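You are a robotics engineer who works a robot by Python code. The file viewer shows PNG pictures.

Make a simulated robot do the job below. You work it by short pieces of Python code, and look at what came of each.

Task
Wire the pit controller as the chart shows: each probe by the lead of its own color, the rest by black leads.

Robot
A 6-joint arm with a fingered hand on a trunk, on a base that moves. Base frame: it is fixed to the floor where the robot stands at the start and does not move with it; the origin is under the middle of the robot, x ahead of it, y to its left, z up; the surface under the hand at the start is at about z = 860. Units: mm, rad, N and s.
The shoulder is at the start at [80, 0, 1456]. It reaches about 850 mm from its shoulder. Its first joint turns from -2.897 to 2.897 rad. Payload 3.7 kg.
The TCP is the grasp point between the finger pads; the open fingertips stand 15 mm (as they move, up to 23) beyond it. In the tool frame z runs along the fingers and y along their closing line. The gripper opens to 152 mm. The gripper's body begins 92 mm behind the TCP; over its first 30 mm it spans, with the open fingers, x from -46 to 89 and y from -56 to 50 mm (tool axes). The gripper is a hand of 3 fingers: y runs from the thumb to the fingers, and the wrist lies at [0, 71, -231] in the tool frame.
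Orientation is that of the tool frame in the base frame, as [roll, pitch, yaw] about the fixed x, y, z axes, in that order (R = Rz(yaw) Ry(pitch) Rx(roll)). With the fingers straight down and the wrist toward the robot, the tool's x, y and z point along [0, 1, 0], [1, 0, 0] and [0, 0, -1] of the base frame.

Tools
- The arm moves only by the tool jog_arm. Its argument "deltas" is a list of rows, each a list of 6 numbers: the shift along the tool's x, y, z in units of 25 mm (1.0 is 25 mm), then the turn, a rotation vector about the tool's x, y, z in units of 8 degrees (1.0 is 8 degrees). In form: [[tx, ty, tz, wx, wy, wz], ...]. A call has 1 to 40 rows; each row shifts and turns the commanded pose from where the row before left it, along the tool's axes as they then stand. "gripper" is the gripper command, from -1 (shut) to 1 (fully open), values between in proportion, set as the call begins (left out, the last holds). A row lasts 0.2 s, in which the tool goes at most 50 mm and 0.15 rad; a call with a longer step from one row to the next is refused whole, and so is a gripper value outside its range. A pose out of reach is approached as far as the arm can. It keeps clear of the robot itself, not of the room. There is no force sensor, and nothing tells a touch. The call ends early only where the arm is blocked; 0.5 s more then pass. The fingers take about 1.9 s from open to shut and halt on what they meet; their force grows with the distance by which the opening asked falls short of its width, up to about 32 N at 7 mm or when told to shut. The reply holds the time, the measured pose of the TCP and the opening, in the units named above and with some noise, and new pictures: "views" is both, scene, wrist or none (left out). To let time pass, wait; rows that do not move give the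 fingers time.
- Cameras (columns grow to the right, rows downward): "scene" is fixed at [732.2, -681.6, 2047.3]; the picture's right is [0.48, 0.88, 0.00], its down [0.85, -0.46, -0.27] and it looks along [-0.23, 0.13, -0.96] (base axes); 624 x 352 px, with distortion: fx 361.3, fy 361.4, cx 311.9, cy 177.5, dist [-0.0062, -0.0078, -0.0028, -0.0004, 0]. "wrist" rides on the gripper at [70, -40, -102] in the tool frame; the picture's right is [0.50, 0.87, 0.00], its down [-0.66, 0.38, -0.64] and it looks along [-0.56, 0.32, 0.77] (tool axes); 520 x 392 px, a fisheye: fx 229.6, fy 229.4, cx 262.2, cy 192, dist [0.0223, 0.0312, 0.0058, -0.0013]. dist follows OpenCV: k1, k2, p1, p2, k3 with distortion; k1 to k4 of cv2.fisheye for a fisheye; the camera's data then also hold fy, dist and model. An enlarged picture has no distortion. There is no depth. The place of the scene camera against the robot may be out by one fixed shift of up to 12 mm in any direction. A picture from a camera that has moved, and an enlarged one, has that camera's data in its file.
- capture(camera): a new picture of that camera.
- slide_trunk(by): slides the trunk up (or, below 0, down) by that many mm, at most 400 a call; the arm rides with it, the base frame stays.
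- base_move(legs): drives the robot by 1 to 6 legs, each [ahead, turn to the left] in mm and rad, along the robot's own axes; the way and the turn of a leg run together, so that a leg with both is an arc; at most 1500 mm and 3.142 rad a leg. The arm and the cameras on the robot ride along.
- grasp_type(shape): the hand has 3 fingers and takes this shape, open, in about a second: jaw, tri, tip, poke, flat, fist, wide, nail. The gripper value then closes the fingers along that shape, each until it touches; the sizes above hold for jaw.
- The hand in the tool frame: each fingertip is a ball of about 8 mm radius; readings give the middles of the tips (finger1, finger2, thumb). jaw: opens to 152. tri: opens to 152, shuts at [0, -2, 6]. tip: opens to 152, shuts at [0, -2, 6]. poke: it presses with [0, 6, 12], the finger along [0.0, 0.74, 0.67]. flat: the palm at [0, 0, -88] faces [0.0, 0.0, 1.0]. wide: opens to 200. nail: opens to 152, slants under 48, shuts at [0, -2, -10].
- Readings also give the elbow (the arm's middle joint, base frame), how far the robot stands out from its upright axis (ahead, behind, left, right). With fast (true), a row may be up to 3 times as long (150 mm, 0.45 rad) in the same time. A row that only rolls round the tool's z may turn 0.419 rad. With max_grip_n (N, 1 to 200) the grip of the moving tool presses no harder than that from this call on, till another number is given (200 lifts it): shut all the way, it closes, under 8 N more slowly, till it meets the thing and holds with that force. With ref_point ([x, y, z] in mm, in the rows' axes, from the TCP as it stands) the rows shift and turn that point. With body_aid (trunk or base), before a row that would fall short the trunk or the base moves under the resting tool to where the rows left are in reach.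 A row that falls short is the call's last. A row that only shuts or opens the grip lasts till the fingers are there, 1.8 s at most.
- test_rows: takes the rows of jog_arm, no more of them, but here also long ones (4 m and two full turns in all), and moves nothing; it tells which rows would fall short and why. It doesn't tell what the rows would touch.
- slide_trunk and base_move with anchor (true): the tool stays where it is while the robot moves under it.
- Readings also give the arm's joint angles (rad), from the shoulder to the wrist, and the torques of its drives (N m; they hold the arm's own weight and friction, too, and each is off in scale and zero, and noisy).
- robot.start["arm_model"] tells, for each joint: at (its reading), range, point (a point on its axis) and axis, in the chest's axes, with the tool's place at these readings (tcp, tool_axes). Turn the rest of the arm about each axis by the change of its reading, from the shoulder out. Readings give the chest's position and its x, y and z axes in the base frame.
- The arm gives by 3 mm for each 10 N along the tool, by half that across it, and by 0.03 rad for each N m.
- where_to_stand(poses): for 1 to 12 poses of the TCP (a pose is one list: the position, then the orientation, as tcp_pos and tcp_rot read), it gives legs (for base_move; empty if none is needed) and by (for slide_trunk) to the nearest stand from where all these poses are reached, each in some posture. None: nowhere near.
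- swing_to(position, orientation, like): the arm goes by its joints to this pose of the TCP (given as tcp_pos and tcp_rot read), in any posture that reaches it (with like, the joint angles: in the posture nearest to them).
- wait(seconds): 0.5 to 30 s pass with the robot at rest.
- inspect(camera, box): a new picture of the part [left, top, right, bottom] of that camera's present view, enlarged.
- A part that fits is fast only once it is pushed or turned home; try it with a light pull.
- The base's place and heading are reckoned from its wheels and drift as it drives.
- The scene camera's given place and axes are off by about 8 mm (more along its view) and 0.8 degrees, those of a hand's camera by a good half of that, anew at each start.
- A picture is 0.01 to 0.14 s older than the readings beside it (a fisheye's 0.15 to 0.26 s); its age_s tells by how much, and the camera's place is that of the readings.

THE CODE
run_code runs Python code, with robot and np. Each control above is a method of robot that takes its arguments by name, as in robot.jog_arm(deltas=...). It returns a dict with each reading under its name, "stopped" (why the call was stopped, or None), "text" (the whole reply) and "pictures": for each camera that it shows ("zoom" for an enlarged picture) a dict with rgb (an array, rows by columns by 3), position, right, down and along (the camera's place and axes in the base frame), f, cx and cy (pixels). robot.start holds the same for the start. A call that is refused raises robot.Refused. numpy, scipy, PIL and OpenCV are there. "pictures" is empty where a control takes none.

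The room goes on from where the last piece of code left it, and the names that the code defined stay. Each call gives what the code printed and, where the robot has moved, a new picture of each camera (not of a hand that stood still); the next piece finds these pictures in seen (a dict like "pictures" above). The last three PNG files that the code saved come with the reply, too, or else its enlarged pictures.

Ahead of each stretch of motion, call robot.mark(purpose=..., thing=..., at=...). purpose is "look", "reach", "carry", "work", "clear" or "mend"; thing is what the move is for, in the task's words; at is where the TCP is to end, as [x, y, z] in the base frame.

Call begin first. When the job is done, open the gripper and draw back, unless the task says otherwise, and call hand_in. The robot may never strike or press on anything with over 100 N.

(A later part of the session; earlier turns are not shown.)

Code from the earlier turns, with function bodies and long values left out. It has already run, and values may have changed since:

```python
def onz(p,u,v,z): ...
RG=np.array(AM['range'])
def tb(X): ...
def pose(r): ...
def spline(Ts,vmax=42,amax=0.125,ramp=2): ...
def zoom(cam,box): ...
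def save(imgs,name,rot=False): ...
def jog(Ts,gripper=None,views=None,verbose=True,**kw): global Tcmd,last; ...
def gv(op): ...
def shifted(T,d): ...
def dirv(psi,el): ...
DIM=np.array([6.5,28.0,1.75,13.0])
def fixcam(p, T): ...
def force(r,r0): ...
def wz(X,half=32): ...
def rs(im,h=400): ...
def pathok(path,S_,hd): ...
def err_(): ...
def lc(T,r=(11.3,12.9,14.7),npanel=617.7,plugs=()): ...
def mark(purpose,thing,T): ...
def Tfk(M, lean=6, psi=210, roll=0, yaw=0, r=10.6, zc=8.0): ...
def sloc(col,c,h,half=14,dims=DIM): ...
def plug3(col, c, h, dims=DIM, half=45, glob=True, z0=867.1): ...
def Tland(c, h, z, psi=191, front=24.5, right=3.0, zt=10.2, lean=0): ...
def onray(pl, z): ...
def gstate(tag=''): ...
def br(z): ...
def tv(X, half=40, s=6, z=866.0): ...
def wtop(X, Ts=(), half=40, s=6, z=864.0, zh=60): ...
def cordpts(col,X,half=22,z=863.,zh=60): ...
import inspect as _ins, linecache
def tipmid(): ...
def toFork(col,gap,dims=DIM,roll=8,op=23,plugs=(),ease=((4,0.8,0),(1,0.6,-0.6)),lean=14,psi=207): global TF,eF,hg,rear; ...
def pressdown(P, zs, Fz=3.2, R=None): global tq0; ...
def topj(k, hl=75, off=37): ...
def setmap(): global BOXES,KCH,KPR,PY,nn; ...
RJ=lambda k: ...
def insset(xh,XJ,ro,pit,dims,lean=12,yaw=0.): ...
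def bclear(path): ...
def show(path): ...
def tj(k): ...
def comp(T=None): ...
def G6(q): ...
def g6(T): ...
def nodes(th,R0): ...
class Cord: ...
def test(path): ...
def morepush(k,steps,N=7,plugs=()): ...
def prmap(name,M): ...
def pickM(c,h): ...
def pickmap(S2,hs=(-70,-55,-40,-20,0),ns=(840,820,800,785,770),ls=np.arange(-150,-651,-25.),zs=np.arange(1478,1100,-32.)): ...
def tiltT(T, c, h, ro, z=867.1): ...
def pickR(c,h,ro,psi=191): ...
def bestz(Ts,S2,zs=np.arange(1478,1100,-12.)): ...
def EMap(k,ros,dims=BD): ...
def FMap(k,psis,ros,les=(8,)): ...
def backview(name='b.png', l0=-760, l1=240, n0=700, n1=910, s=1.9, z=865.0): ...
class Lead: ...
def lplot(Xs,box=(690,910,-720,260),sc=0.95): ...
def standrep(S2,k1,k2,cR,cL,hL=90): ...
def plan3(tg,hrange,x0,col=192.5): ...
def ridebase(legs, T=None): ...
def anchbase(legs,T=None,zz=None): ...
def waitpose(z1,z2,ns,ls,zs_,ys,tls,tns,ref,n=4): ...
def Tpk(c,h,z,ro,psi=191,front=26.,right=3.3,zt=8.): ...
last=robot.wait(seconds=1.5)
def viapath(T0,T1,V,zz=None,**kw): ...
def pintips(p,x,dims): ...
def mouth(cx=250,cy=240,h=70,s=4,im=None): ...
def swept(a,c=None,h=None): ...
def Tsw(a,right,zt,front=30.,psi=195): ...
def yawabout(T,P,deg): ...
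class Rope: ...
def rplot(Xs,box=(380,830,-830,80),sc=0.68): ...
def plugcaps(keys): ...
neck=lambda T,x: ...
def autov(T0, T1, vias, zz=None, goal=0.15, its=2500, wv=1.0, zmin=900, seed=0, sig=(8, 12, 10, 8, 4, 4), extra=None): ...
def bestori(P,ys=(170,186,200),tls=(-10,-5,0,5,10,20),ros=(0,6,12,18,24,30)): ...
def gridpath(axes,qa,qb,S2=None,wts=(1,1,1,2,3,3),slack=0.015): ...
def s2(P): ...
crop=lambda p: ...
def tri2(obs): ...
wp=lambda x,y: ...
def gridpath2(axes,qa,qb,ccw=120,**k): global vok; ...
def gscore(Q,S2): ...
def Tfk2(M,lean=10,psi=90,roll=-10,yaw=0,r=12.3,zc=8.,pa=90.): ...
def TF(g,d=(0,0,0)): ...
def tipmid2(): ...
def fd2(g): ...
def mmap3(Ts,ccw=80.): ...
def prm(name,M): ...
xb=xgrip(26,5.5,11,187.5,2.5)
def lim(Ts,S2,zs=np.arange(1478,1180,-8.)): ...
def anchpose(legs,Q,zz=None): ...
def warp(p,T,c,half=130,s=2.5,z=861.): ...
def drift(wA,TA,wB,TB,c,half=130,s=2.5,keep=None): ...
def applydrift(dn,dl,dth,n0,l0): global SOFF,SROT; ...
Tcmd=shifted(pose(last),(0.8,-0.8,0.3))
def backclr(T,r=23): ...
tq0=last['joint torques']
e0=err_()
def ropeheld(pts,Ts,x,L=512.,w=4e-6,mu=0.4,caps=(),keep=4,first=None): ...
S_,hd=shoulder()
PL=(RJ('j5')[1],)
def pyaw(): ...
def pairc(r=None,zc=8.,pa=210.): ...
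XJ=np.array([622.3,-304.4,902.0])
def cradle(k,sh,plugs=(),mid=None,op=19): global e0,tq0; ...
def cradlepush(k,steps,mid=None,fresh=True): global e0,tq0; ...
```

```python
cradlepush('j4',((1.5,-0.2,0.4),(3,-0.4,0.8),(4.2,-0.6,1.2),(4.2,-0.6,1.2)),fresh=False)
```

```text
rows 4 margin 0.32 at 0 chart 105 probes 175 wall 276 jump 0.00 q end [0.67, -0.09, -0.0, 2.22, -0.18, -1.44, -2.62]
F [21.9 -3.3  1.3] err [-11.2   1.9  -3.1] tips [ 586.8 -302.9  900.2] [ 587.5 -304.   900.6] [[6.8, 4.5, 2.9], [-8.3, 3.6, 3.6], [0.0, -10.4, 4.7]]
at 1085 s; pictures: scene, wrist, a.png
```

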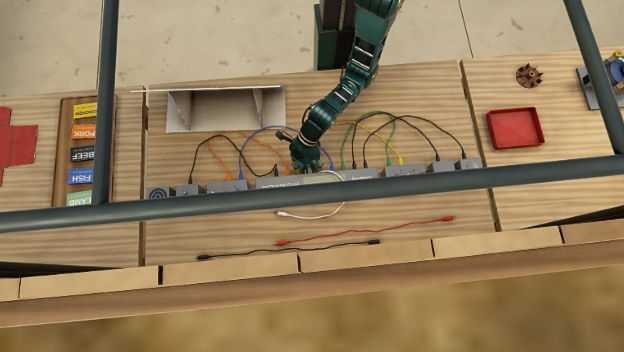

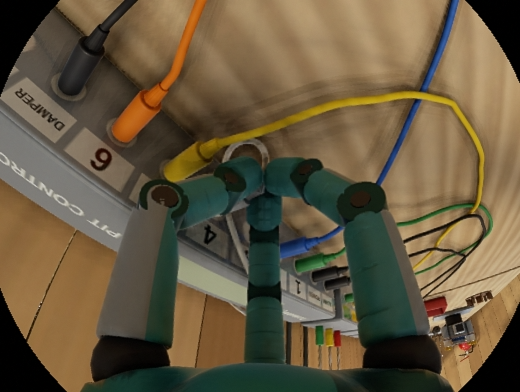

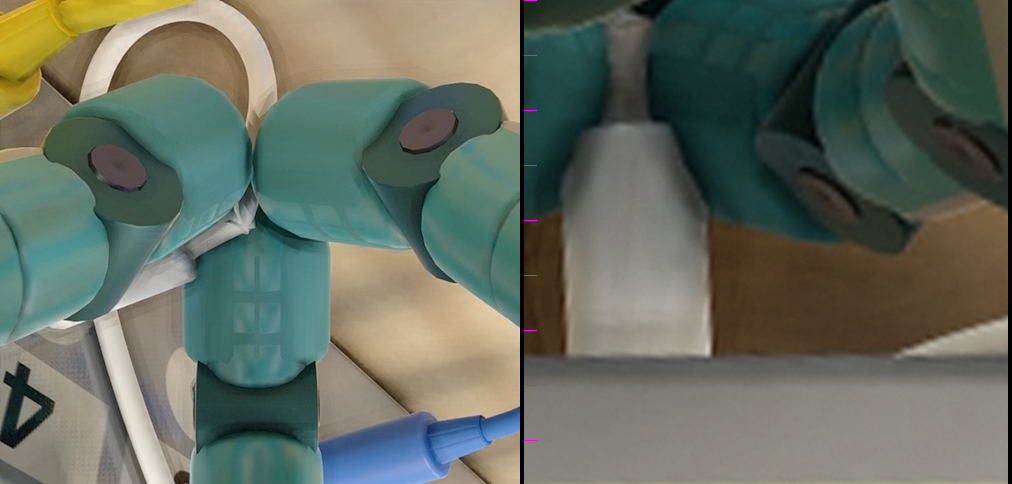

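```python
def letgo(k,Tb,thing,op=22):
    Te=shifted(pose(last),-e0);Te[:3,:3]=Tcmd[:3,:3];dd=tb(Tcmd[:3,3]-Te[:3,3]);mark('clear',thing,Tb)
    jog([shifted(Te,dd*f) for f in(0.6,0.25,0.04)],gripper=gv(5),verbose=False)
    jog([shifted(Te,(0,0,0)),shifted(Te,(-1,0,0.5))],gripper=gv(op),verbose=False)
    path=spline([Tcmd,shifted(Te,(-6,0,10)),Tb],vmax=14,ramp=1);assert show(path);print(bclear(path).round(0));jog(path)
letgo('j4',G6([572,-306,962,196,5,2]),'white lead plug in jack 4')
save([topj('j4',hl=90,off=0),],'a.png');save([br(wz(XJ+[-8,0,0],30)),rs(tv((745,-370),70,4),520)],'b.png')
```

```text
rows 6 margin 0.17 at 5 chart 87 probes 187 wall 291 jump 0.07 q end [0.62, -0.02, -0.0, 2.4, -0.37, -1.76, -2.6]
[-7. -4. -2.  1. 10. 15.]
stopped None | tcp(t) [ 571.1 -305.5  961.9] err(t) [-0.9  0.5 -0.1] roterr deg [ 0.3 -0.2  0.1] open 22.6 t 1089.3
at 1089 s; pictures: scene, wrist, a.png, b.png
```

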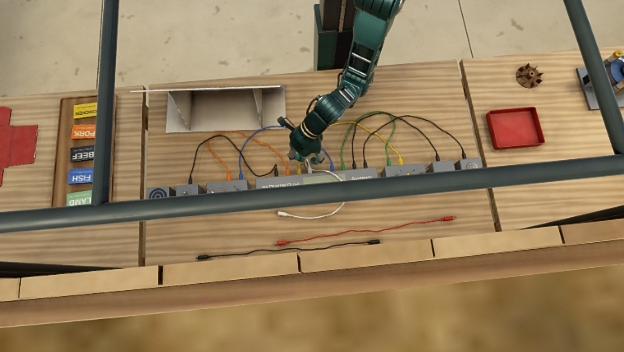

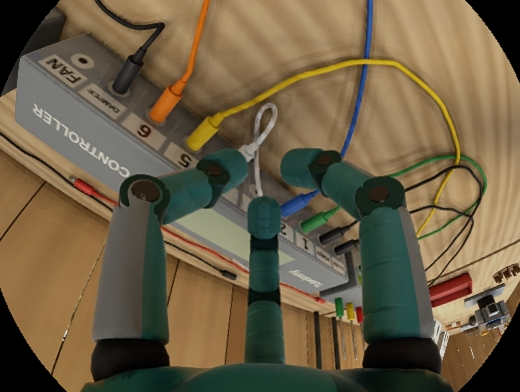

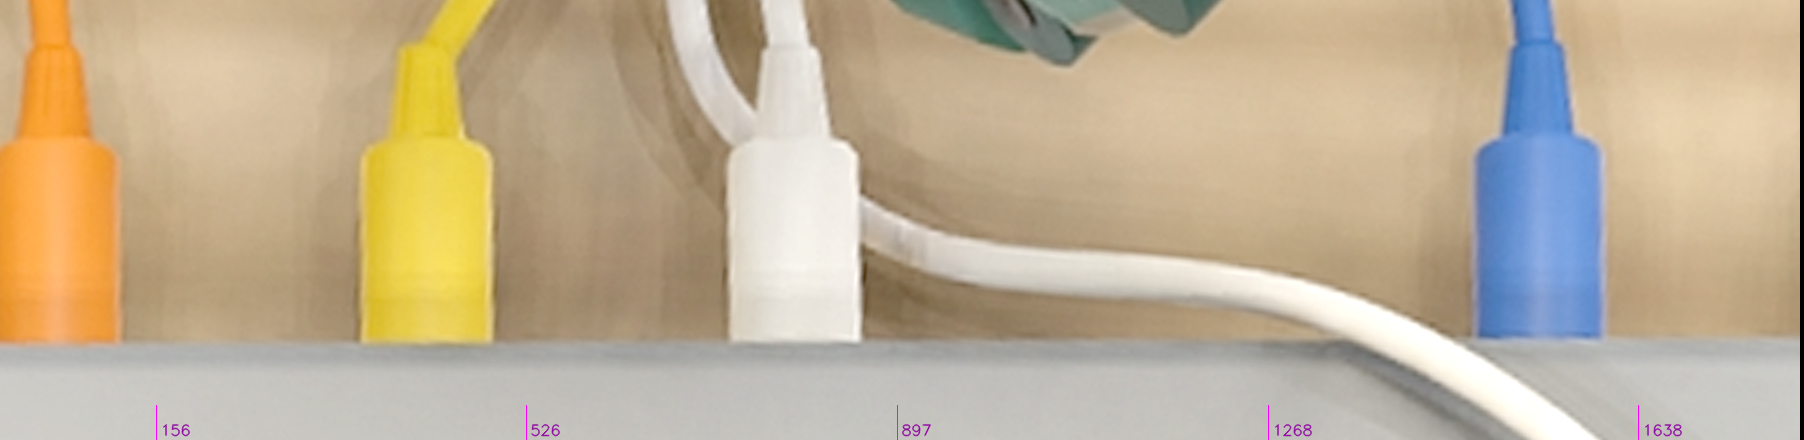

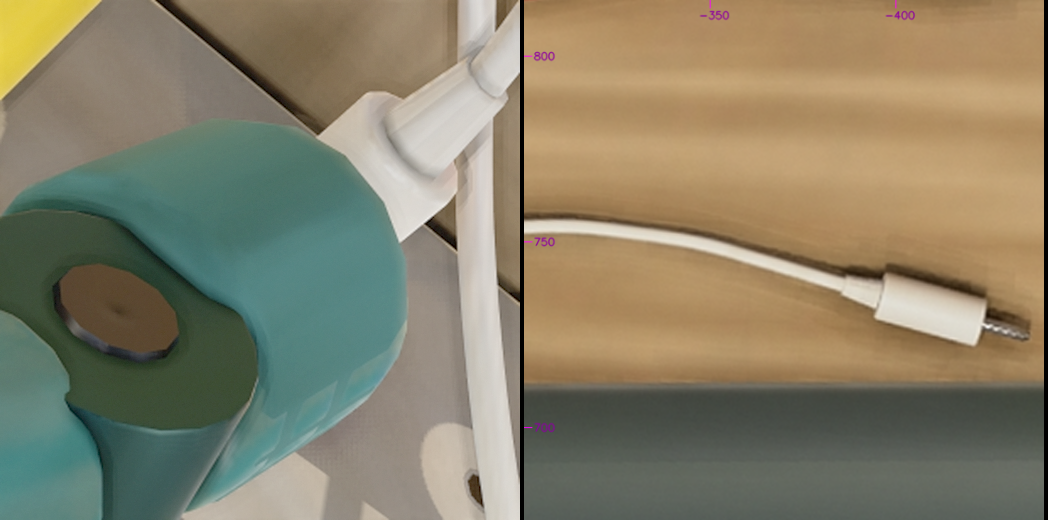

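```python
cR,hR,im=sloc('white',(732,-409),-104)
for c0 in[(780,-440),(785,-455),(775,-430)]:
  for h in(-75,-66,-58,-50):
    out=[]
    for ro in(0,3,6):
        Ts=[Tpk(c0,h,867.1,ro,191,25.4,3.3,zt) for zt in(9,25)];out.append('%-13s b%2.0f'%(lim(Ts,S_),backclr(Ts[0],20)))
    print(c0,h,' | '.join(out))
for q_ in([744,-364,877,136,0,0],[744,-364,877,136,4,0],[744,-364,877,145,0,0],[768,-410,877,178,0,0]): print(q_,lim([G6(q_)],S_),[(zz,pathok([G6(q_)],np.r_[S_[:2],zz],hd)[0].round(2)[0]) for zz in(1300,1326,1350,1370)],round(backclr(G6(q_),8)))
X=RJ('white')+[0,0,1]
for ro in(-8,-4,0,4): Ts=insset(xb,X,ro,4.5,DIM,lean=11);print('entry',ro,lim(Ts,S_),[(zz,pathok(Ts,np.r_[S_[:2],zz],hd)[0].min().round(2),pathok(Ts,np.r_[S_[:2],zz],hd)[1].min().round(0)) for zz in(1290,1310,1330,1350,1370)])
for le,ro in((8,-10),(12,-15),(12,-10),(12,0),(16,-5),(8,0),(8,8)): print('fork90',le,ro,lim([Tfk2(X+[-g_,0,-3],le,90,ro,PY) for g_ in(48,34,22)],S_))
for psi,le,ro in((205,6,0),(200,6,0),(200,6,-8),(205,3,-8)): print('fork',psi,le,ro,lim([Tfk(X+[-g_,0,-3],le,psi,ro,PY,r=12.3) for g_ in(48,34,22)],S_))
```

```text
white scene centre [ 732.3 -409.3] heading -105.3 (41, 0.26) (region [ 731.7 -409. ] -105.6 )
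(780, -440) -75 0.02q6@1278   b35 | 0.06q6@1302   b33 | 0.11q6@1326   b30
(780, -440) -66 0.11q6@1302   b38 | 0.14ex@1326   b35 | 0.19ex@1342   b33
(780, -440) -58 0.18q6@1318   b41 | 0.22q6@1334   b39 | 0.25ex@1350   b37
(780, -440) -50 0.27q6@1334   b45 | 0.29q6@1342   b43 | 0.31q6@1350   b41
(785, -455) -75 -0.01ex@1238  b40 | 0.05q6@1270   b38 | 0.09q6@1294   b35
(785, -455) -66 0.10q6@1270   b43 | 0.13ex@1294   b41 | 0.17q6@1310   b38
(785, -455) -58 0.17ex@1294   b46 | 0.20ex@1310   b44 | 0.23q6@1318   b42
(785, -455) -50 0.26ex@1310   b50 | 0.28q6@1318   b48 | 0.30q6@1326   b46
(775, -430) -75 0.03q6@1302   b30 | 0.08q6@1326   b28 | 0.14q6@1350   b25
(775, -430) -66 0.13q6@1326   b33 | 0.16q6@1342   b30 | 0.20q6@1358   b28
(775, -430) -58 0.21q6@1342   b36 | 0.23ex@1358   b34 | 0.27q6@1366   b32
(775, -430) -50 0.27q6@1350   b40 | 0.31ex@1366   b38 | 0.33ex@1374   b36
[744, -364, 877, 136, 0, 0] 0.32q6@1422 [(1300, np.float64(-0.05)), (1326, np.float64(0.01)), (1350, np.float64(0.08)), (1370, np.float64(0.14))] 16
[744, -364, 877, 136, 4, 0] 0.38q6@1438 [(1300, np.float64(-0.04)), (1326, np.float64(0.02)), (1350, np.float64(0.09)), (1370, np.float64(0.14))] 13
[744, -364, 877, 145, 0, 0] 0.40q6@1430 [(1300, np.float64(0.02)), (1326, np.float64(0.08)), (1350, np.float64(0.15)), (1370, np.float64(0.2))] 21
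[768, -410, 877, 178, 0, 0] 0.65q6@1382 [(1300, np.float64(0.42)), (1326, np.float64(0.49)), (1350, np.float64(0.55)), (1370, np.float64(0.61))] 33
entry -8 0.22q7@1326 [(1290, np.float64(0.19), np.float64(30.0)), (1310, np.float64(0.21), np.float64(23.0)), (1330, np.float64(0.22), np.float64(18.0)), (1350, np.float64(0.22), np.float64(12.0)), (1370, np.float64(0.22), np.float64(6.0))]
entry -4 0.20q7@1318 [(1290, np.float64(0.19), np.float64(25.0)), (1310, np.float64(0.2), np.float64(19.0)), (1330, np.float64(0.21), np.float64(13.0)), (1350, np.float64(0.22), np.float64(9.0)), (1370, np.float64(0.22), np.float64(4.0))]
entry 0 0.19ch@1302 [(1290, np.float64(0.19), np.float64(18.0)), (1310, np.float64(0.19), np.float64(13.0)), (1330, np.float64(0.2), np.float64(7.0)), (1350, np.float64(0.21), np.float64(1.0)), (1370, np.float64(0.21), np.float64(-5.0))]
entry 4 0.18q7@1262 [(1290, np.float64(0.18), np.float64(10.0)), (1310, np.float64(0.19), np.float64(4.0)), (1330, np.float64(0.19), np.float64(-1.0)), (1350, np.float64(0.2), np.float64(-4.0)), (1370, np.float64(0.21), np.float64(-11.0))]
fork90 8 -10 0.14ex@1406
fork90 12 -15 0.24ch@1438
fork90 12 -10 0.17ex@1422
fork90 12 0 0.01ex@1358
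fork90 16 -5 0.12ch@1406
fork90 8 0 -0.01q6@1286
fork90 8 8 -0.16q6@1190
fork 205 6 0 -0.09q7@1478
fork 200 6 0 -0.04q7@1182
fork 200 6 -8 -0.04q7@1478
fork 205 3 -8 -0.13q7@1286
at 1089 s; pictures: 2345_zoom.png
```

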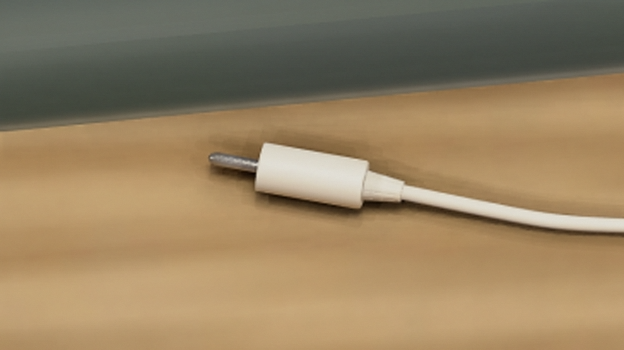

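```python
Th=G6([744,-364,897,141,0,0]);mark('reach','white lead cord',G6([744,-364,877,141,0,0]))
V=autov(Tcmd,Th,[[630,-320,975,182,5,0],[715,-345,968,160,6,0],[742,-361,930,146,2,0]],wv=0.7,goal=0.18,its=1200)
pathA=viapath(Tcmd,Th,V,vmax=28,ramp=2);assert show(pathA);test(pathA)
jog(pathA,gripper=-1,max_grip_n=10);gstate()
pl=plug3('white',cR,hR,DIM,glob=True);P_,hd_c=cordpts('white',(744,-364),half=18,z=865.)
save([pl['im'],br(zoom('wrist',[170,90,380,260]))],'a.png')
```

```text
[[630.0, -320.0, 973.0, 190.0, 3.0, -0.0], [715.0, -349.0, 960.0, 169.0, 6.0, -3.0], [742.0, -360.0, 929.0, 166.0, 7.0, -1.0]]
111222111111111111111111111111111111222222222222222222111111 min 0.11
box [16, 20, 22, 21, 17, 12, 17, 19, 14, 15, 17, 15, 14] margin 0.11 chart 93 probes 132 wall 65
rows 13 margin 0.11 at 12 chart 93 probes 132 wall 65 jump 0.14 q end [0.43, 0.62, 0.0, 1.15, -0.71, -1.9, -1.49]
every row is in reach | fingertips at the last pose, as now bent (base frame): [[540.0, -607.0, 891.0], [556.0, -637.0, 891.0], [521.0, -636.0, 891.0]]
stopped None | tcp(t) [ 743.  -363.8  897.1] err(t) [-1.   0.2  0.1] roterr deg [-0.2  0.  -0.2] open 0.1 t 1092.3
 open 0.1 tips [[5.4, 4.5, 6.3], [-5.8, 2.9, 7.3], [0.2, -7.2, 6.1]] d23 11.8 z 897.1 err 0.1
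white (729.9,-408.8,865.7) h -107.6 | in tool: front 60.8 right -1.2 z 31.6 psi 248.5 (52, 0.13)
cord at [ 742.6 -363.5] dir 72 1051
at 1092 s; pictures: scene, wrist, a.png
```

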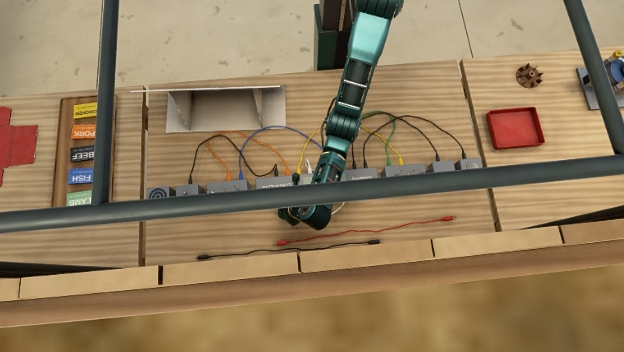

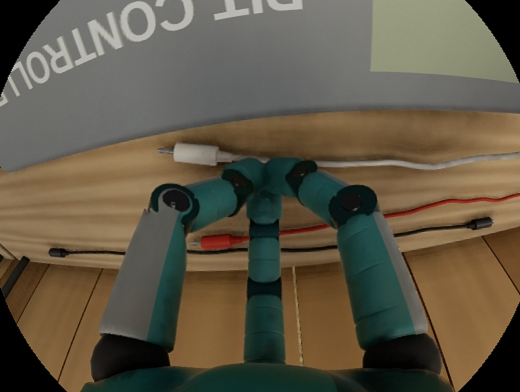

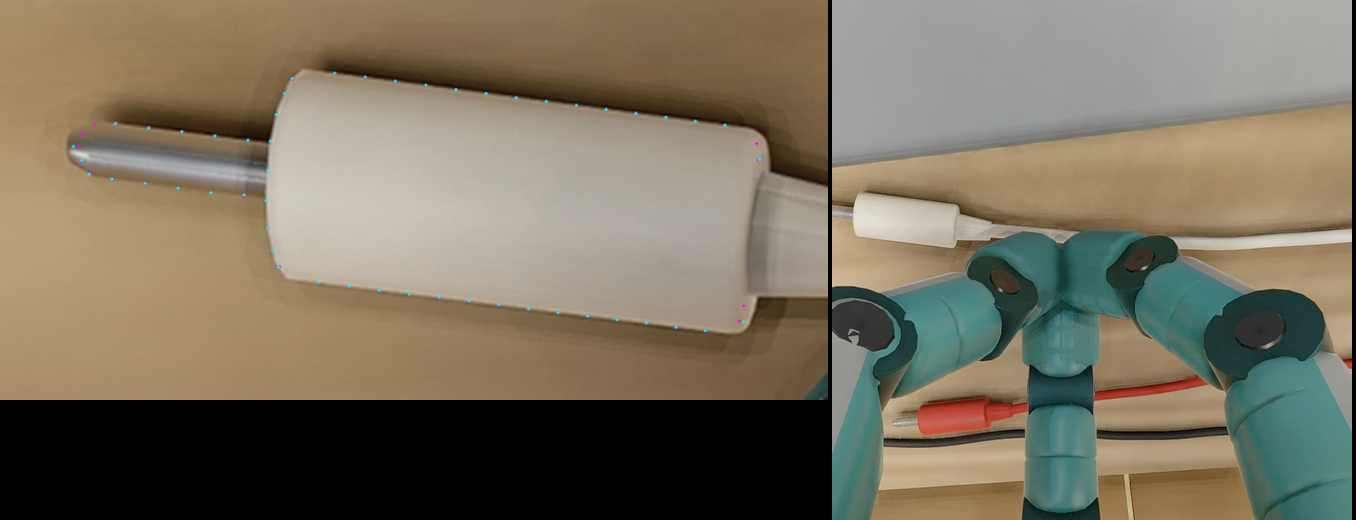

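```python
mark('work','white lead cord',G6([754,-394,876,200,0,0]))
pressdown(np.array([742.6,-363.7]),(883,879.5,877.5,876.2,875,874))
save([br(zoom('wrist',[160,100,370,260]))],'a.png')
```

```text
z 879.5 [ 742.7 -363.7  879.8] [0.1 0.3 0.2]
z 877.5 [ 742.3 -363.4  876.7] [ 0.2  0.4 -0.5]
z 876.2 [ 742.3 -363.5  876.2] [-0.6  0.2 -1.9]
z 875.0 [ 742.3 -364.2  877.4] [ 0.7  0.7 -3.3]
at 1095 s; pictures: scene, wrist, a.png
```

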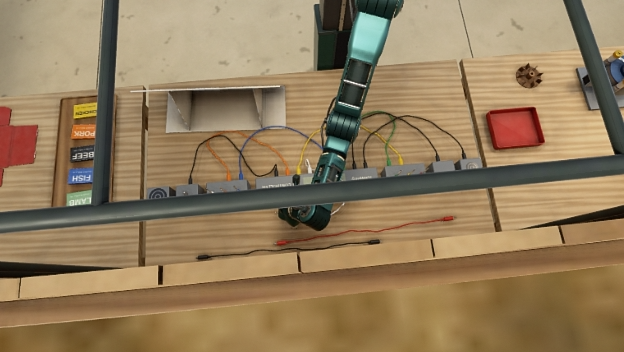

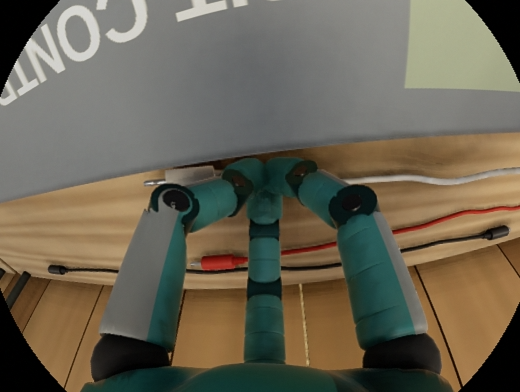

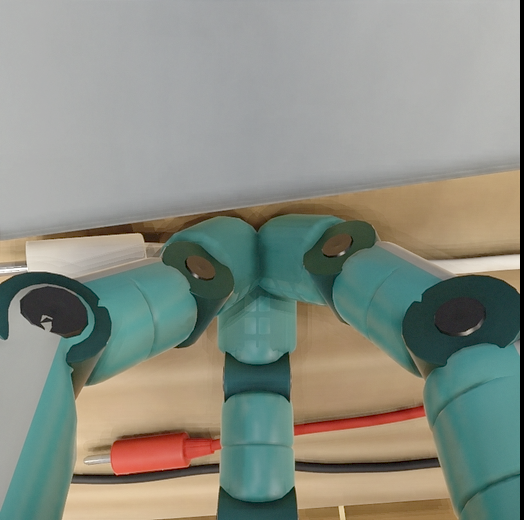

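```python
q0=g6(Tcmd);Ts=[Tcmd.copy()]+[G6(q0+d_) for d_ in([7,-8,0,15,0,0],[12,-21,0,37,0,0],[13,-31,0,57,0,0])]
path=spline(Ts,vmax=7,amax=0.11,ramp=1);assert show(path);print([round(backclr(T,8)) for T in path])
jog(path,gripper=-1);print(force(last,tq0))
pl=plug3('white',(788,-428),-52,DIM,glob=True)
save([pl['im'],br(zoom('wrist',[150,90,370,280]))],'a.png')
```

```text
rows 11 margin 0.20 at 0 chart 133 probes 64 wall 66 jump 0.10 q end [0.52, 0.47, 0.0, 1.32, -0.48, -1.28, -2.36]
[22, 28, 27, 25, 23, 22, 20, 18, 17, 16, 15]
stopped None | tcp(t) [ 755.4 -393.7  876.1] err(t) [-1.2  1.2  1.2] roterr deg [ 0.1 -0.1 -0. ] open 0.1 t 1097.7
[ 1.5 -2.9 -4.8]
white (780.3,-411.7,867.5) h -25.9 | in tool: front 44.3 right 5.3 z 8.6 psi 223.8 (0, 0)
at 1098 s; pictures: scene, wrist, a.png
```

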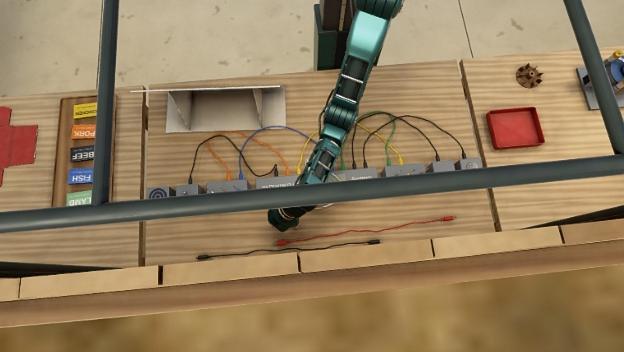

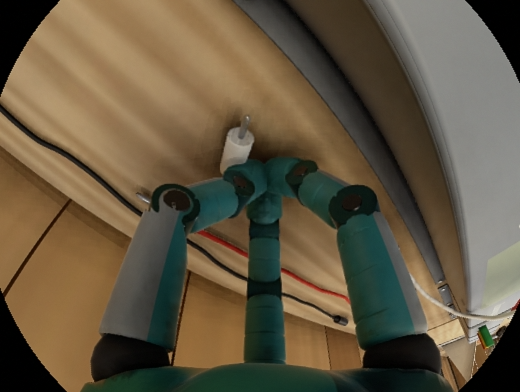

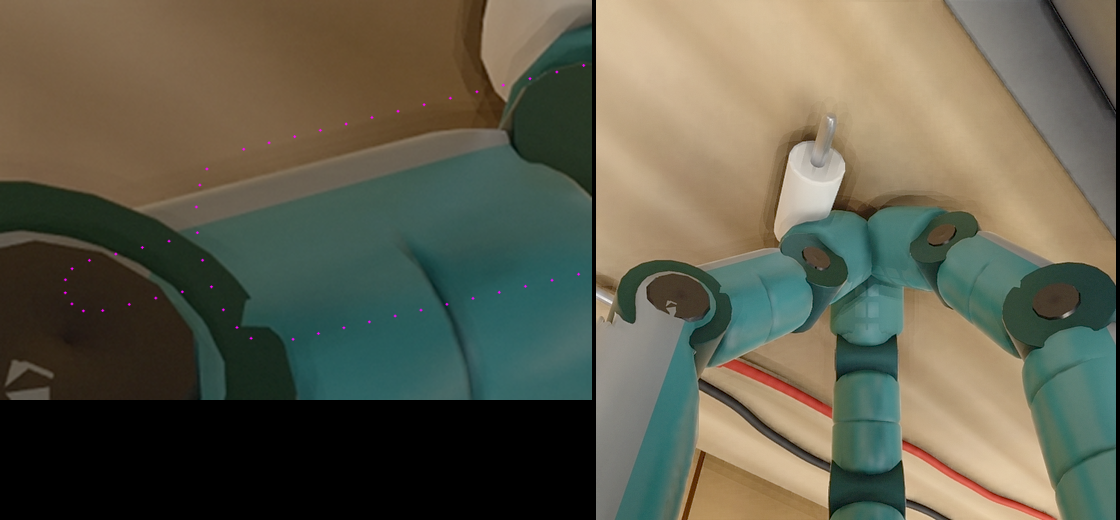

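```python
r=robot.capture(camera='wrist')
from PIL import Image
Image.fromarray(r['pictures']['wrist']['rgb']).resize((1560,1176),Image.LANCZOS).save('w.png')
```

```text
at 1098 s; pictures: w.png
```

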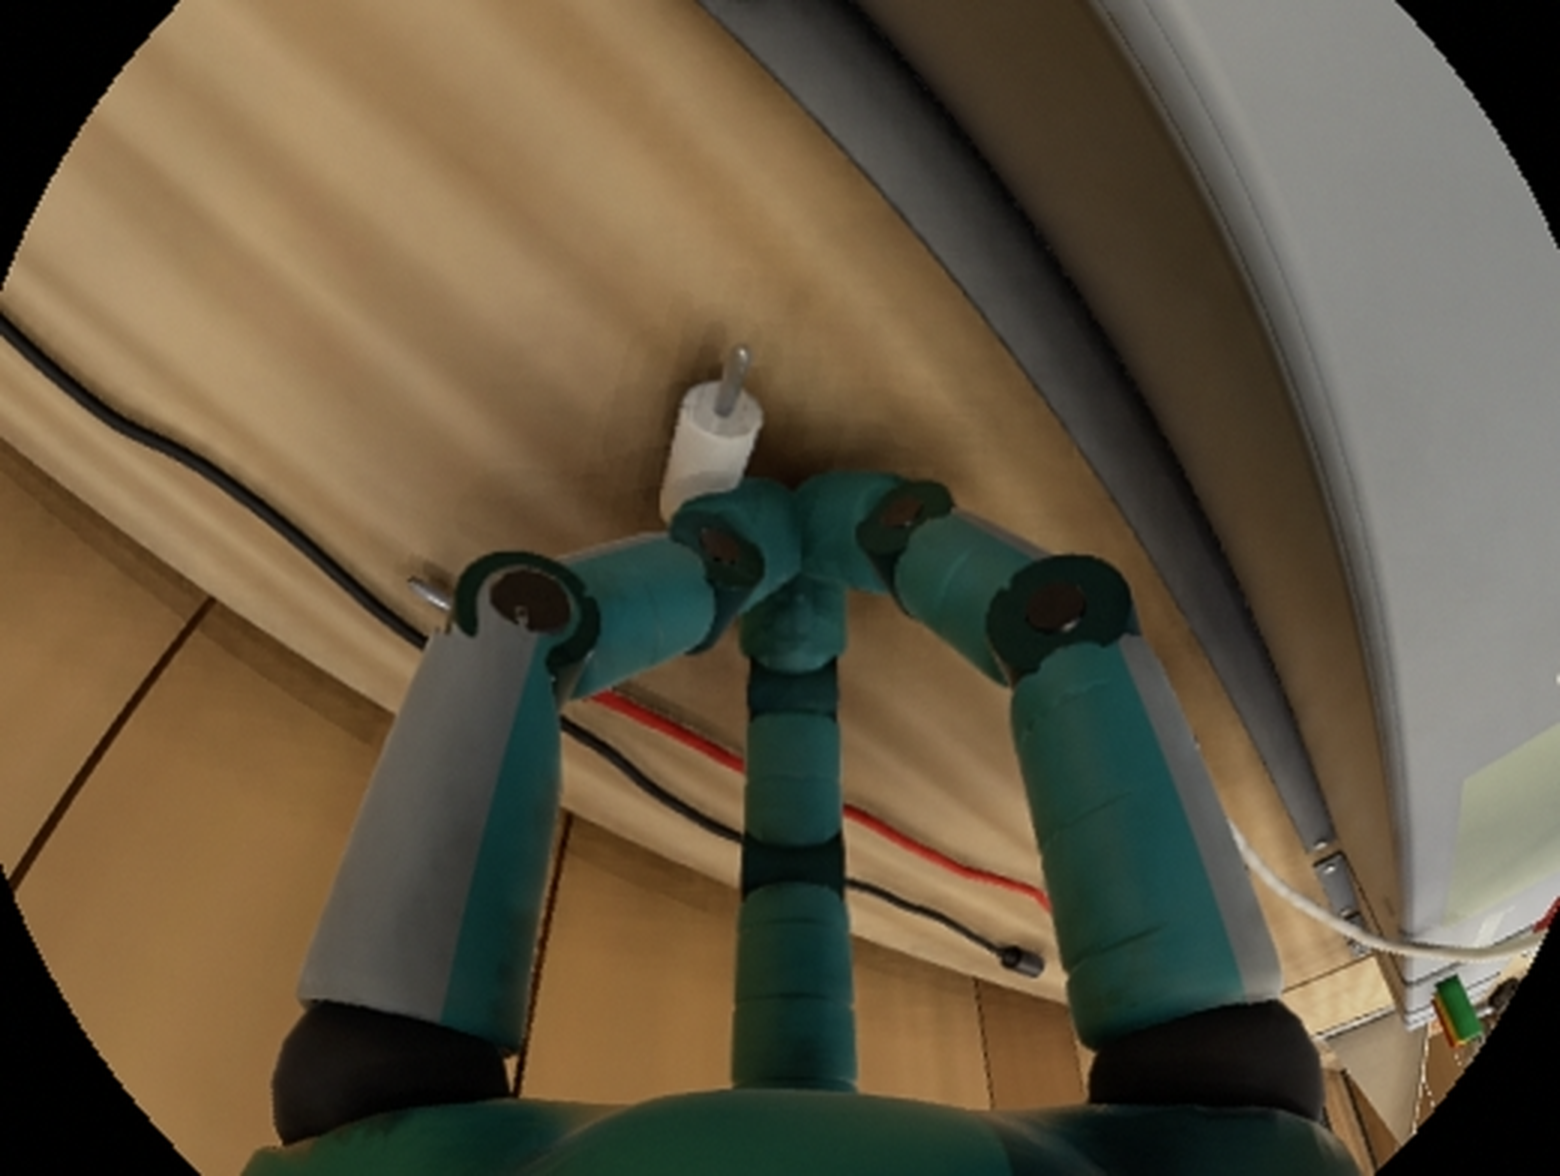

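```python
p=r['pictures']['wrist'];T=pose(last);pc=fixcam(p,T)
for nm,uv in (('face',(722/3,410/3)),('tip',(740/3,353/3)),('rear',(700/3,500/3)),('redtip',(412/3,582/3))):
    try: print(nm,onz(pc,uv,867.1))
    except Exception as e: print(e)
print(g6(T),last['fingertips'])
print([tb(np.array(v)).round(1) for v in (last['fingertips'].values() if isinstance(last['fingertips'],dict) else last['fingertips'])])
```

```text
onz() missing 1 required positional argument: 'z'
onz() missing 1 required positional argument: 'z'
onz() missing 1 required positional argument: 'z'
onz() missing 1 required positional argument: 'z'
[ 755.4 -393.7  876.1  198.     0.1    0.1] [[5.4, 4.5, 6.3], [-5.8, 2.9, 7.3], [0.3, -6.1, 5.0]]
[array([3.2, 6.3, 6.3]), array([-6.5,  0.4,  7.3]), array([ 2.7, -5.5,  5. ])]
at 1098 s; pictures: none, as the robot has not moved
```

```python
P={}
for nm,uv in (('face',(722/3,410/3)),('tip',(740/3,353/3)),('rear',(700/3,500/3)),('redtip',(412/3,582/3))):
    P[nm]=tb(onz(pc,uv[0],uv[1],867.1));print(nm,P[nm])
d=P['tip']-P['face'];h0=np.degrees(np.arctan2(d[1],d[0]));print(h0,np.linalg.norm(d))
c0=P['face'][:2]-14*d[:2]/np.linalg.norm(d[:2])
pl=plug3('white',c0,h0,glob=False)
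save([pl['im'],wtop((770,-410),half=70,s=4)],'a.png')
```

```text
face [ 746.2 -423.9  867.1]
tip [ 736.6 -429.4  867.1]
rear [ 762.5 -413.5  867.1]
redtip [ 826.6 -443.9  867.1]
-150.2190959115391 11.067349164106853
white (757.0,-417.7,872.8) h -149.7 | in tool: front 24.7 right -21.5 z 3.2 psi 347.7 (31, 0.52)
at 1098 s; pictures: a.png
```

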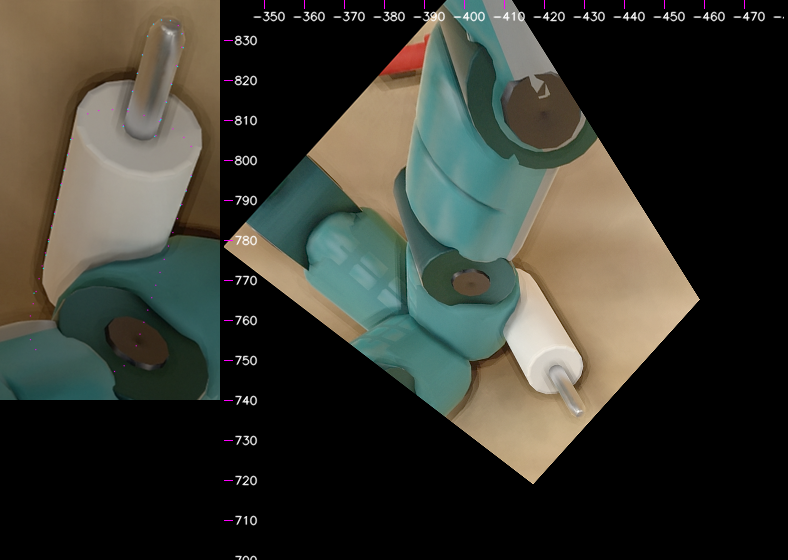

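```python
T0=Tcmd.copy();path=[shifted(T0,x) for x in ((0,0,2),(0,0,5),(1,0,10),(4,-2,18),(8,-4,27),(10,-5,32))]
assert show(path);mark('clear','white lead cord',path[-1]);jog(path,gripper=gv(24))
r=robot.capture(camera='wrist')
Image.fromarray(r['pictures']['wrist']['rgb']).resize((1040,784),Image.LANCZOS).save('w.png')
save([wtop((775,-395),half=90,s=4,zh=110)],'a.png')
```

```text
rows 6 margin 0.60 at 5 chart 131 probes 64 wall 86 jump 0.02 q end [0.52, 0.52, 0.0, 1.35, -0.47, -1.36, -2.4]
stopped None | tcp(t) [ 765.8 -398.9  905. ] err(t) [-0.8  1.  -1.9] roterr deg [ 0.1  0.  -0. ] open 23.0 t 1099.3
at 1099 s; pictures: scene, wrist, w.png, a.png
```

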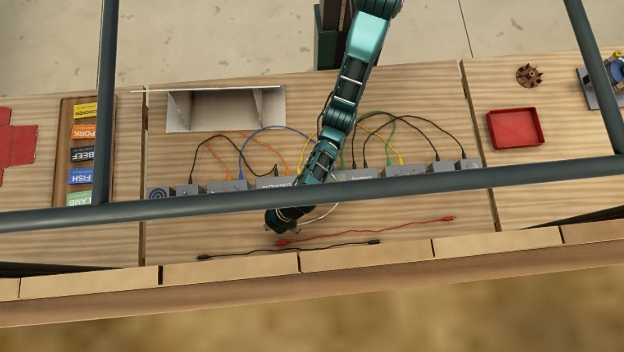

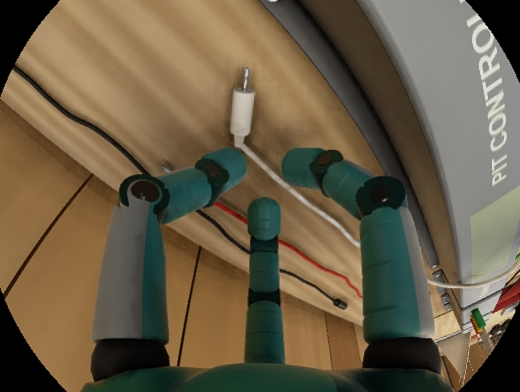

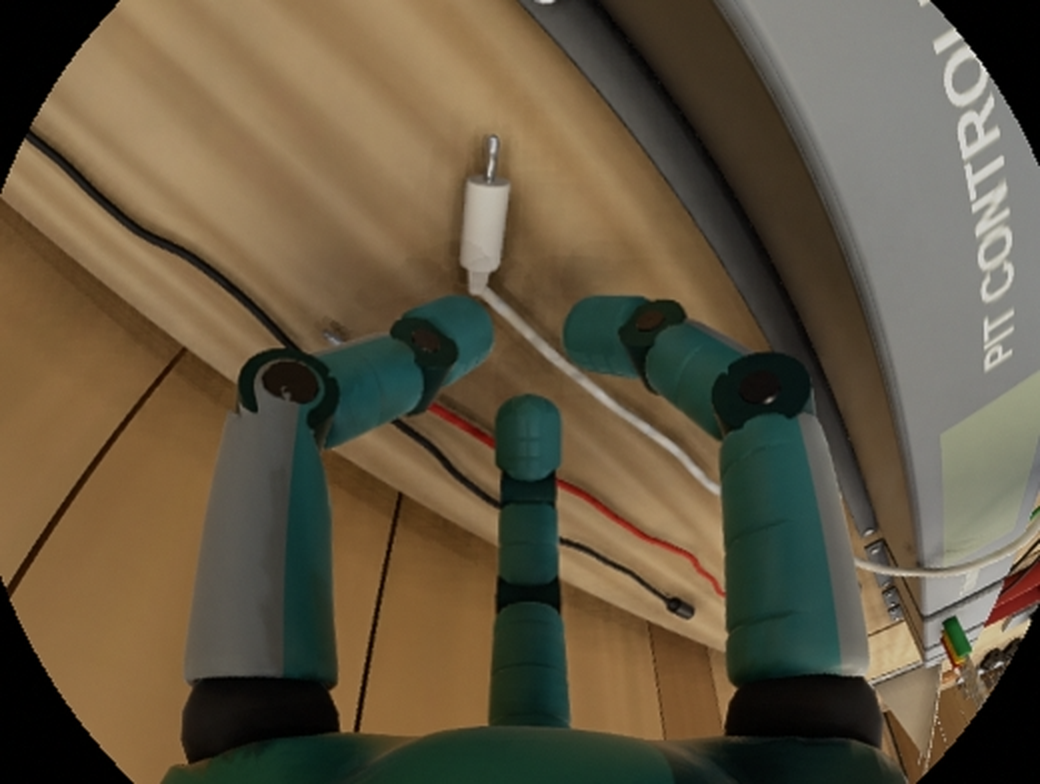

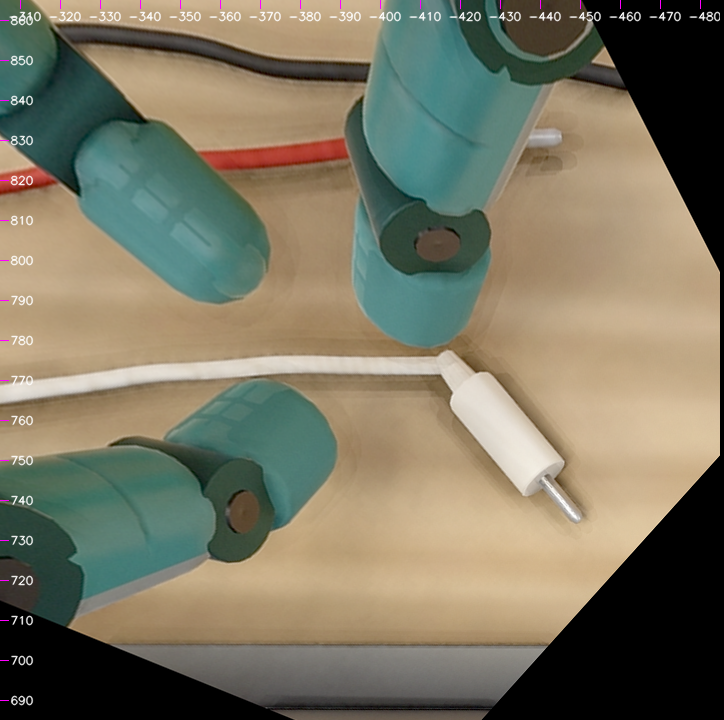

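```python
pl=plug3('white',(757,-432),-141)
save([pl['im']],'a.png')
print(RG, S_, last['joint angles'])
c=onray(pl,867.1);print(c)
for h in (-141,-110,-80,-50,-30,-15):
    neckp=c-22*dirv(np.radians(pl['h']),0)[:2];cc_=neckp+22*dirv(np.radians(h),0)[:2]
    T=Tland(cc_,h,867.1,310,25.4,3.5,7);print(h,g6(T),round(backclr(T,20),1),end=' ');show([T])
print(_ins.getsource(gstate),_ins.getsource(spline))
```

```text
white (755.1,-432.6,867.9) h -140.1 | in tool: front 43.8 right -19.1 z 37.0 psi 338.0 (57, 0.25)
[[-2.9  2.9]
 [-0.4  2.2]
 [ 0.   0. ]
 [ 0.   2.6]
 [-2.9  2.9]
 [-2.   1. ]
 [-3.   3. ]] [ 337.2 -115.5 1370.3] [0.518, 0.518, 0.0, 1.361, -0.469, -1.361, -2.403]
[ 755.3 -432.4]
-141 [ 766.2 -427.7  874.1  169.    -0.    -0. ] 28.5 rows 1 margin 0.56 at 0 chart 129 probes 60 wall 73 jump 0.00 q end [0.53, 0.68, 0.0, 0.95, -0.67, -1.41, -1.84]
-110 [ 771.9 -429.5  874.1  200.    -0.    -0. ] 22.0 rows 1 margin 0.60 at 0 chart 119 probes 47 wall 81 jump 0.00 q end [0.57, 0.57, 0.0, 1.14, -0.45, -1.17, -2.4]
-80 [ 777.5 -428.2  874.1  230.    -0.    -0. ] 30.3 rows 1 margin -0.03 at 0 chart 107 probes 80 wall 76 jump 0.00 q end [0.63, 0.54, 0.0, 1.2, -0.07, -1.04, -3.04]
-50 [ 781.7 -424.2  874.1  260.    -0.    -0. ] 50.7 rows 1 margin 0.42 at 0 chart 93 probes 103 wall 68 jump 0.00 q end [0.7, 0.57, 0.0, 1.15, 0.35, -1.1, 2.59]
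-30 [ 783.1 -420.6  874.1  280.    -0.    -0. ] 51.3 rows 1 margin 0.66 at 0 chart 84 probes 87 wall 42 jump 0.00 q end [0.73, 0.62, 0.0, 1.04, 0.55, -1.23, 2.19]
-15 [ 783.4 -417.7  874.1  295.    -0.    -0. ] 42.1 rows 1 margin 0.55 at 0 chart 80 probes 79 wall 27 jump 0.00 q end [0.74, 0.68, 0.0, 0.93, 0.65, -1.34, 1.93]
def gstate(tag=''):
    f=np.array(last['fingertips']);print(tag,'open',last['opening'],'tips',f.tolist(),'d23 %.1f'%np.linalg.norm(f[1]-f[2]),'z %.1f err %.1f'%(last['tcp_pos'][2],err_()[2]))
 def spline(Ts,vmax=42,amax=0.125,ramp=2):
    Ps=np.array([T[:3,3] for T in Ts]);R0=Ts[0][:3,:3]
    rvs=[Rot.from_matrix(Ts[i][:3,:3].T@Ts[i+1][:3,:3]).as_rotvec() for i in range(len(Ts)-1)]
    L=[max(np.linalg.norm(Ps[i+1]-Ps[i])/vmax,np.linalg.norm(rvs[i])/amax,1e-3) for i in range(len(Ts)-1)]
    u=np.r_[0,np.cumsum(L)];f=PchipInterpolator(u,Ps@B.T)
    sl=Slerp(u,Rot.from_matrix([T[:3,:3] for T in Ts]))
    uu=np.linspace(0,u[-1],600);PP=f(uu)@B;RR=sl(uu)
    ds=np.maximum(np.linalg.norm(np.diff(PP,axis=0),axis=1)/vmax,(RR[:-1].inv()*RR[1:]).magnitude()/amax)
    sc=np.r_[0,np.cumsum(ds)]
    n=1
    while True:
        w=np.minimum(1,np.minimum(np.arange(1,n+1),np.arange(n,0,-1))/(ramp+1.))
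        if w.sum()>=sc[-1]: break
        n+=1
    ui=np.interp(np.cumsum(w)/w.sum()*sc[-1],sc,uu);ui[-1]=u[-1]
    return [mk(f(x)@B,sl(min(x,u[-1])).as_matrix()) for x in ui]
at 1099 s; pictures: a.png
```

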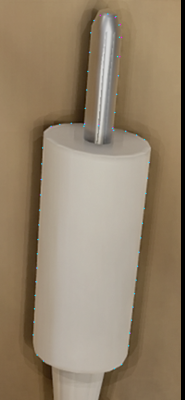

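```python
def d2(h): return np.array([np.cos(np.radians(h)),np.sin(np.radians(h))])
def tipsxy(q,r): return [np.array(q[:2])+r*d2(q[3]-a) for a in (30,150,270)]
def wrench(Y,yaw,r,z=877.8): 
    c=np.array(Y)-r*d2(yaw-150);return G6([c[0],c[1],z,yaw,0,0])
rear=c-14*d2(pl['h']);ax=d2(pl['h']);lt=d2(pl['h']+90);print(rear)
for yaw in (115,120,125,130,135):
  for r_ in (26,30):
    d=r_*3**.5;an=np.radians(pl['h']+360-(yaw+60));al,la=d*np.cos(an),d*np.sin(an)
    Y=rear+ax*(14-al/2)+lt*(la/2+0.5);T=wrench(Y,yaw,r_);print(yaw,r_,'along %.1f lat %.1f'%(al,la),g6(T)[:2],round(backclr(T,r_),1),lim([T],S_[:2]),end=' ');show([T])
print(last['opening'],last['fingertips'])
```

```text
[ 766.1 -423.5]
115 26 along 31.9 lat 31.8 [ 756.8 -419.9] 7.8 0.12q6@1334 rows 1 margin -9.00 at 0 chart 167 probes 100 wall 32 jump 0.00 q end [0.54, 1.03, 0.0, 0.24, -0.56, -1.69, -0.9]
115 30 along 36.8 lat 36.7 [ 757.  -417.9] 5.8 0.11q6@1334 rows 1 margin -9.00 at 0 chart 168 probes 102 wall 32 jump 0.00 q end [0.54, 1.03, 0.0, 0.24, -0.55, -1.69, -0.9]
120 26 along 34.5 lat 28.9 [ 755.7 -419.8] 9.1 0.15q6@1342 rows 1 margin -9.00 at 0 chart 168 probes 99 wall 36 jump 0.00 q end [0.54, 1.02, 0.0, 0.24, -0.59, -1.65, -0.96]
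120 30 along 39.8 lat 33.4 [ 755.7 -417.8] 7.0 0.17ex@1350 rows 1 margin -9.00 at 0 chart 168 probes 101 wall 36 jump 0.00 q end [0.53, 1.02, 0.0, 0.24, -0.59, -1.65, -0.96]
125 26 along 36.9 lat 25.8 [ 754.5 -419.9] 10.7 0.20ex@1358 rows 1 margin 0.09 at 0 chart 150 probes 99 wall 41 jump 0.00 q end [0.53, 0.91, 0.0, 0.47, -0.62, -1.71, -1.1]
125 30 along 42.6 lat 29.8 [ 754.4 -417.9] 8.5 0.22ex@1358 rows 1 margin 0.12 at 0 chart 148 probes 100 wall 41 jump 0.00 q end [0.53, 0.9, 0.0, 0.5, -0.62, -1.72, -1.11]
130 26 along 39.0 lat 22.5 [ 753.4 -420. ] 12.6 0.25ex@1366 rows 1 margin 0.22 at 0 chart 142 probes 98 wall 45 jump 0.00 q end [0.53, 0.85, 0.0, 0.6, -0.65, -1.71, -1.21]
130 30 along 45.0 lat 25.9 [ 753.1 -418.1] 10.5 0.26q6@1366 rows 1 margin 0.24 at 0 chart 142 probes 99 wall 46 jump 0.00 q end [0.53, 0.84, 0.0, 0.62, -0.65, -1.72, -1.22]
135 26 along 40.8 lat 19.0 [ 752.3 -420.3] 15.0 0.29q6@1366 rows 1 margin 0.30 at 0 chart 138 probes 97 wall 51 jump 0.00 q end [0.53, 0.81, 0.0, 0.7, -0.67, -1.7, -1.31]
135 30 along 47.1 lat 21.9 [ 751.8 -418.3] 12.8 0.31ex@1374 rows 1 margin 0.30 at 0 chart 137 probes 98 wall 51 jump 0.00 q end [0.53, 0.8, 0.0, 0.72, -0.67, -1.71, -1.31]
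23.0 [[17.2, 10.4, 6.0], [-18.0, 10.7, 5.5], [0.3, -20.1, 6.3]]
at 1099 s; pictures: none, as the robot has not moved
```

```python
def opr(r): return float(np.interp(r,[8,14,22,26,40],[0,13,26,35,60]))
K0=wrench((789,-412),135,32.3,878.0);print(g6(K0),tipsxy(g6(K0),32.3),opr(32.3))
e=err_()
Ka=shifted(K0,-e+[0,0,19]);Kb=shifted(K0,-e)
path=spline([Tcmd.copy(),Ka],vmax=30,amax=0.14,ramp=1)
assert show(path);print(min(backclr(T,32) for T in path))
mark('reach','white lead plug (to turn it on the table)',K0);jog(path,gripper=gv(opr(32.3)));gstate()
pl=plug3('white',(755.3,-432.4),-140,glob=False);print(onray(pl,867.1))
save([wtop((765,-415),Ts=[(K0,32.3)],half=60,s=5,zh=80),pl['im']],'a.png')
```

```text
[ 757.8 -403.6  878.   135.    -0.    -0. ] [array([ 749.4, -372.4]), array([ 789., -412.]), array([ 735. , -426.5])] 46.24999999999999
rows 9 margin 0.20 at 8 chart 132 probes 65 wall 44 jump 0.13 q end [0.5, 0.78, 0.0, 0.84, -0.68, -1.81, -1.35]
13.63739341788947
stopped None | tcp(t) [ 757.7 -403.8  898.3] err(t) [-0.9  0.9 -0.6] roterr deg [ 0.1  0.2 -0.2] open 44.9 t 1101.5
 open 44.9 tips [[27.3, 16.2, 6.3], [-26.8, 14.4, 7.1], [0.1, -30.5, 6.1]] d23 52.4 z 898.3 err -0.6
white (753.9,-431.8,865.7) h -140.6 | in tool: front 34.7 right -19.3 z 32.5 psi 275.3 (19, 0.19)
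[ 753.1 -431.3]
at 1102 s; pictures: scene, wrist, a.png
```

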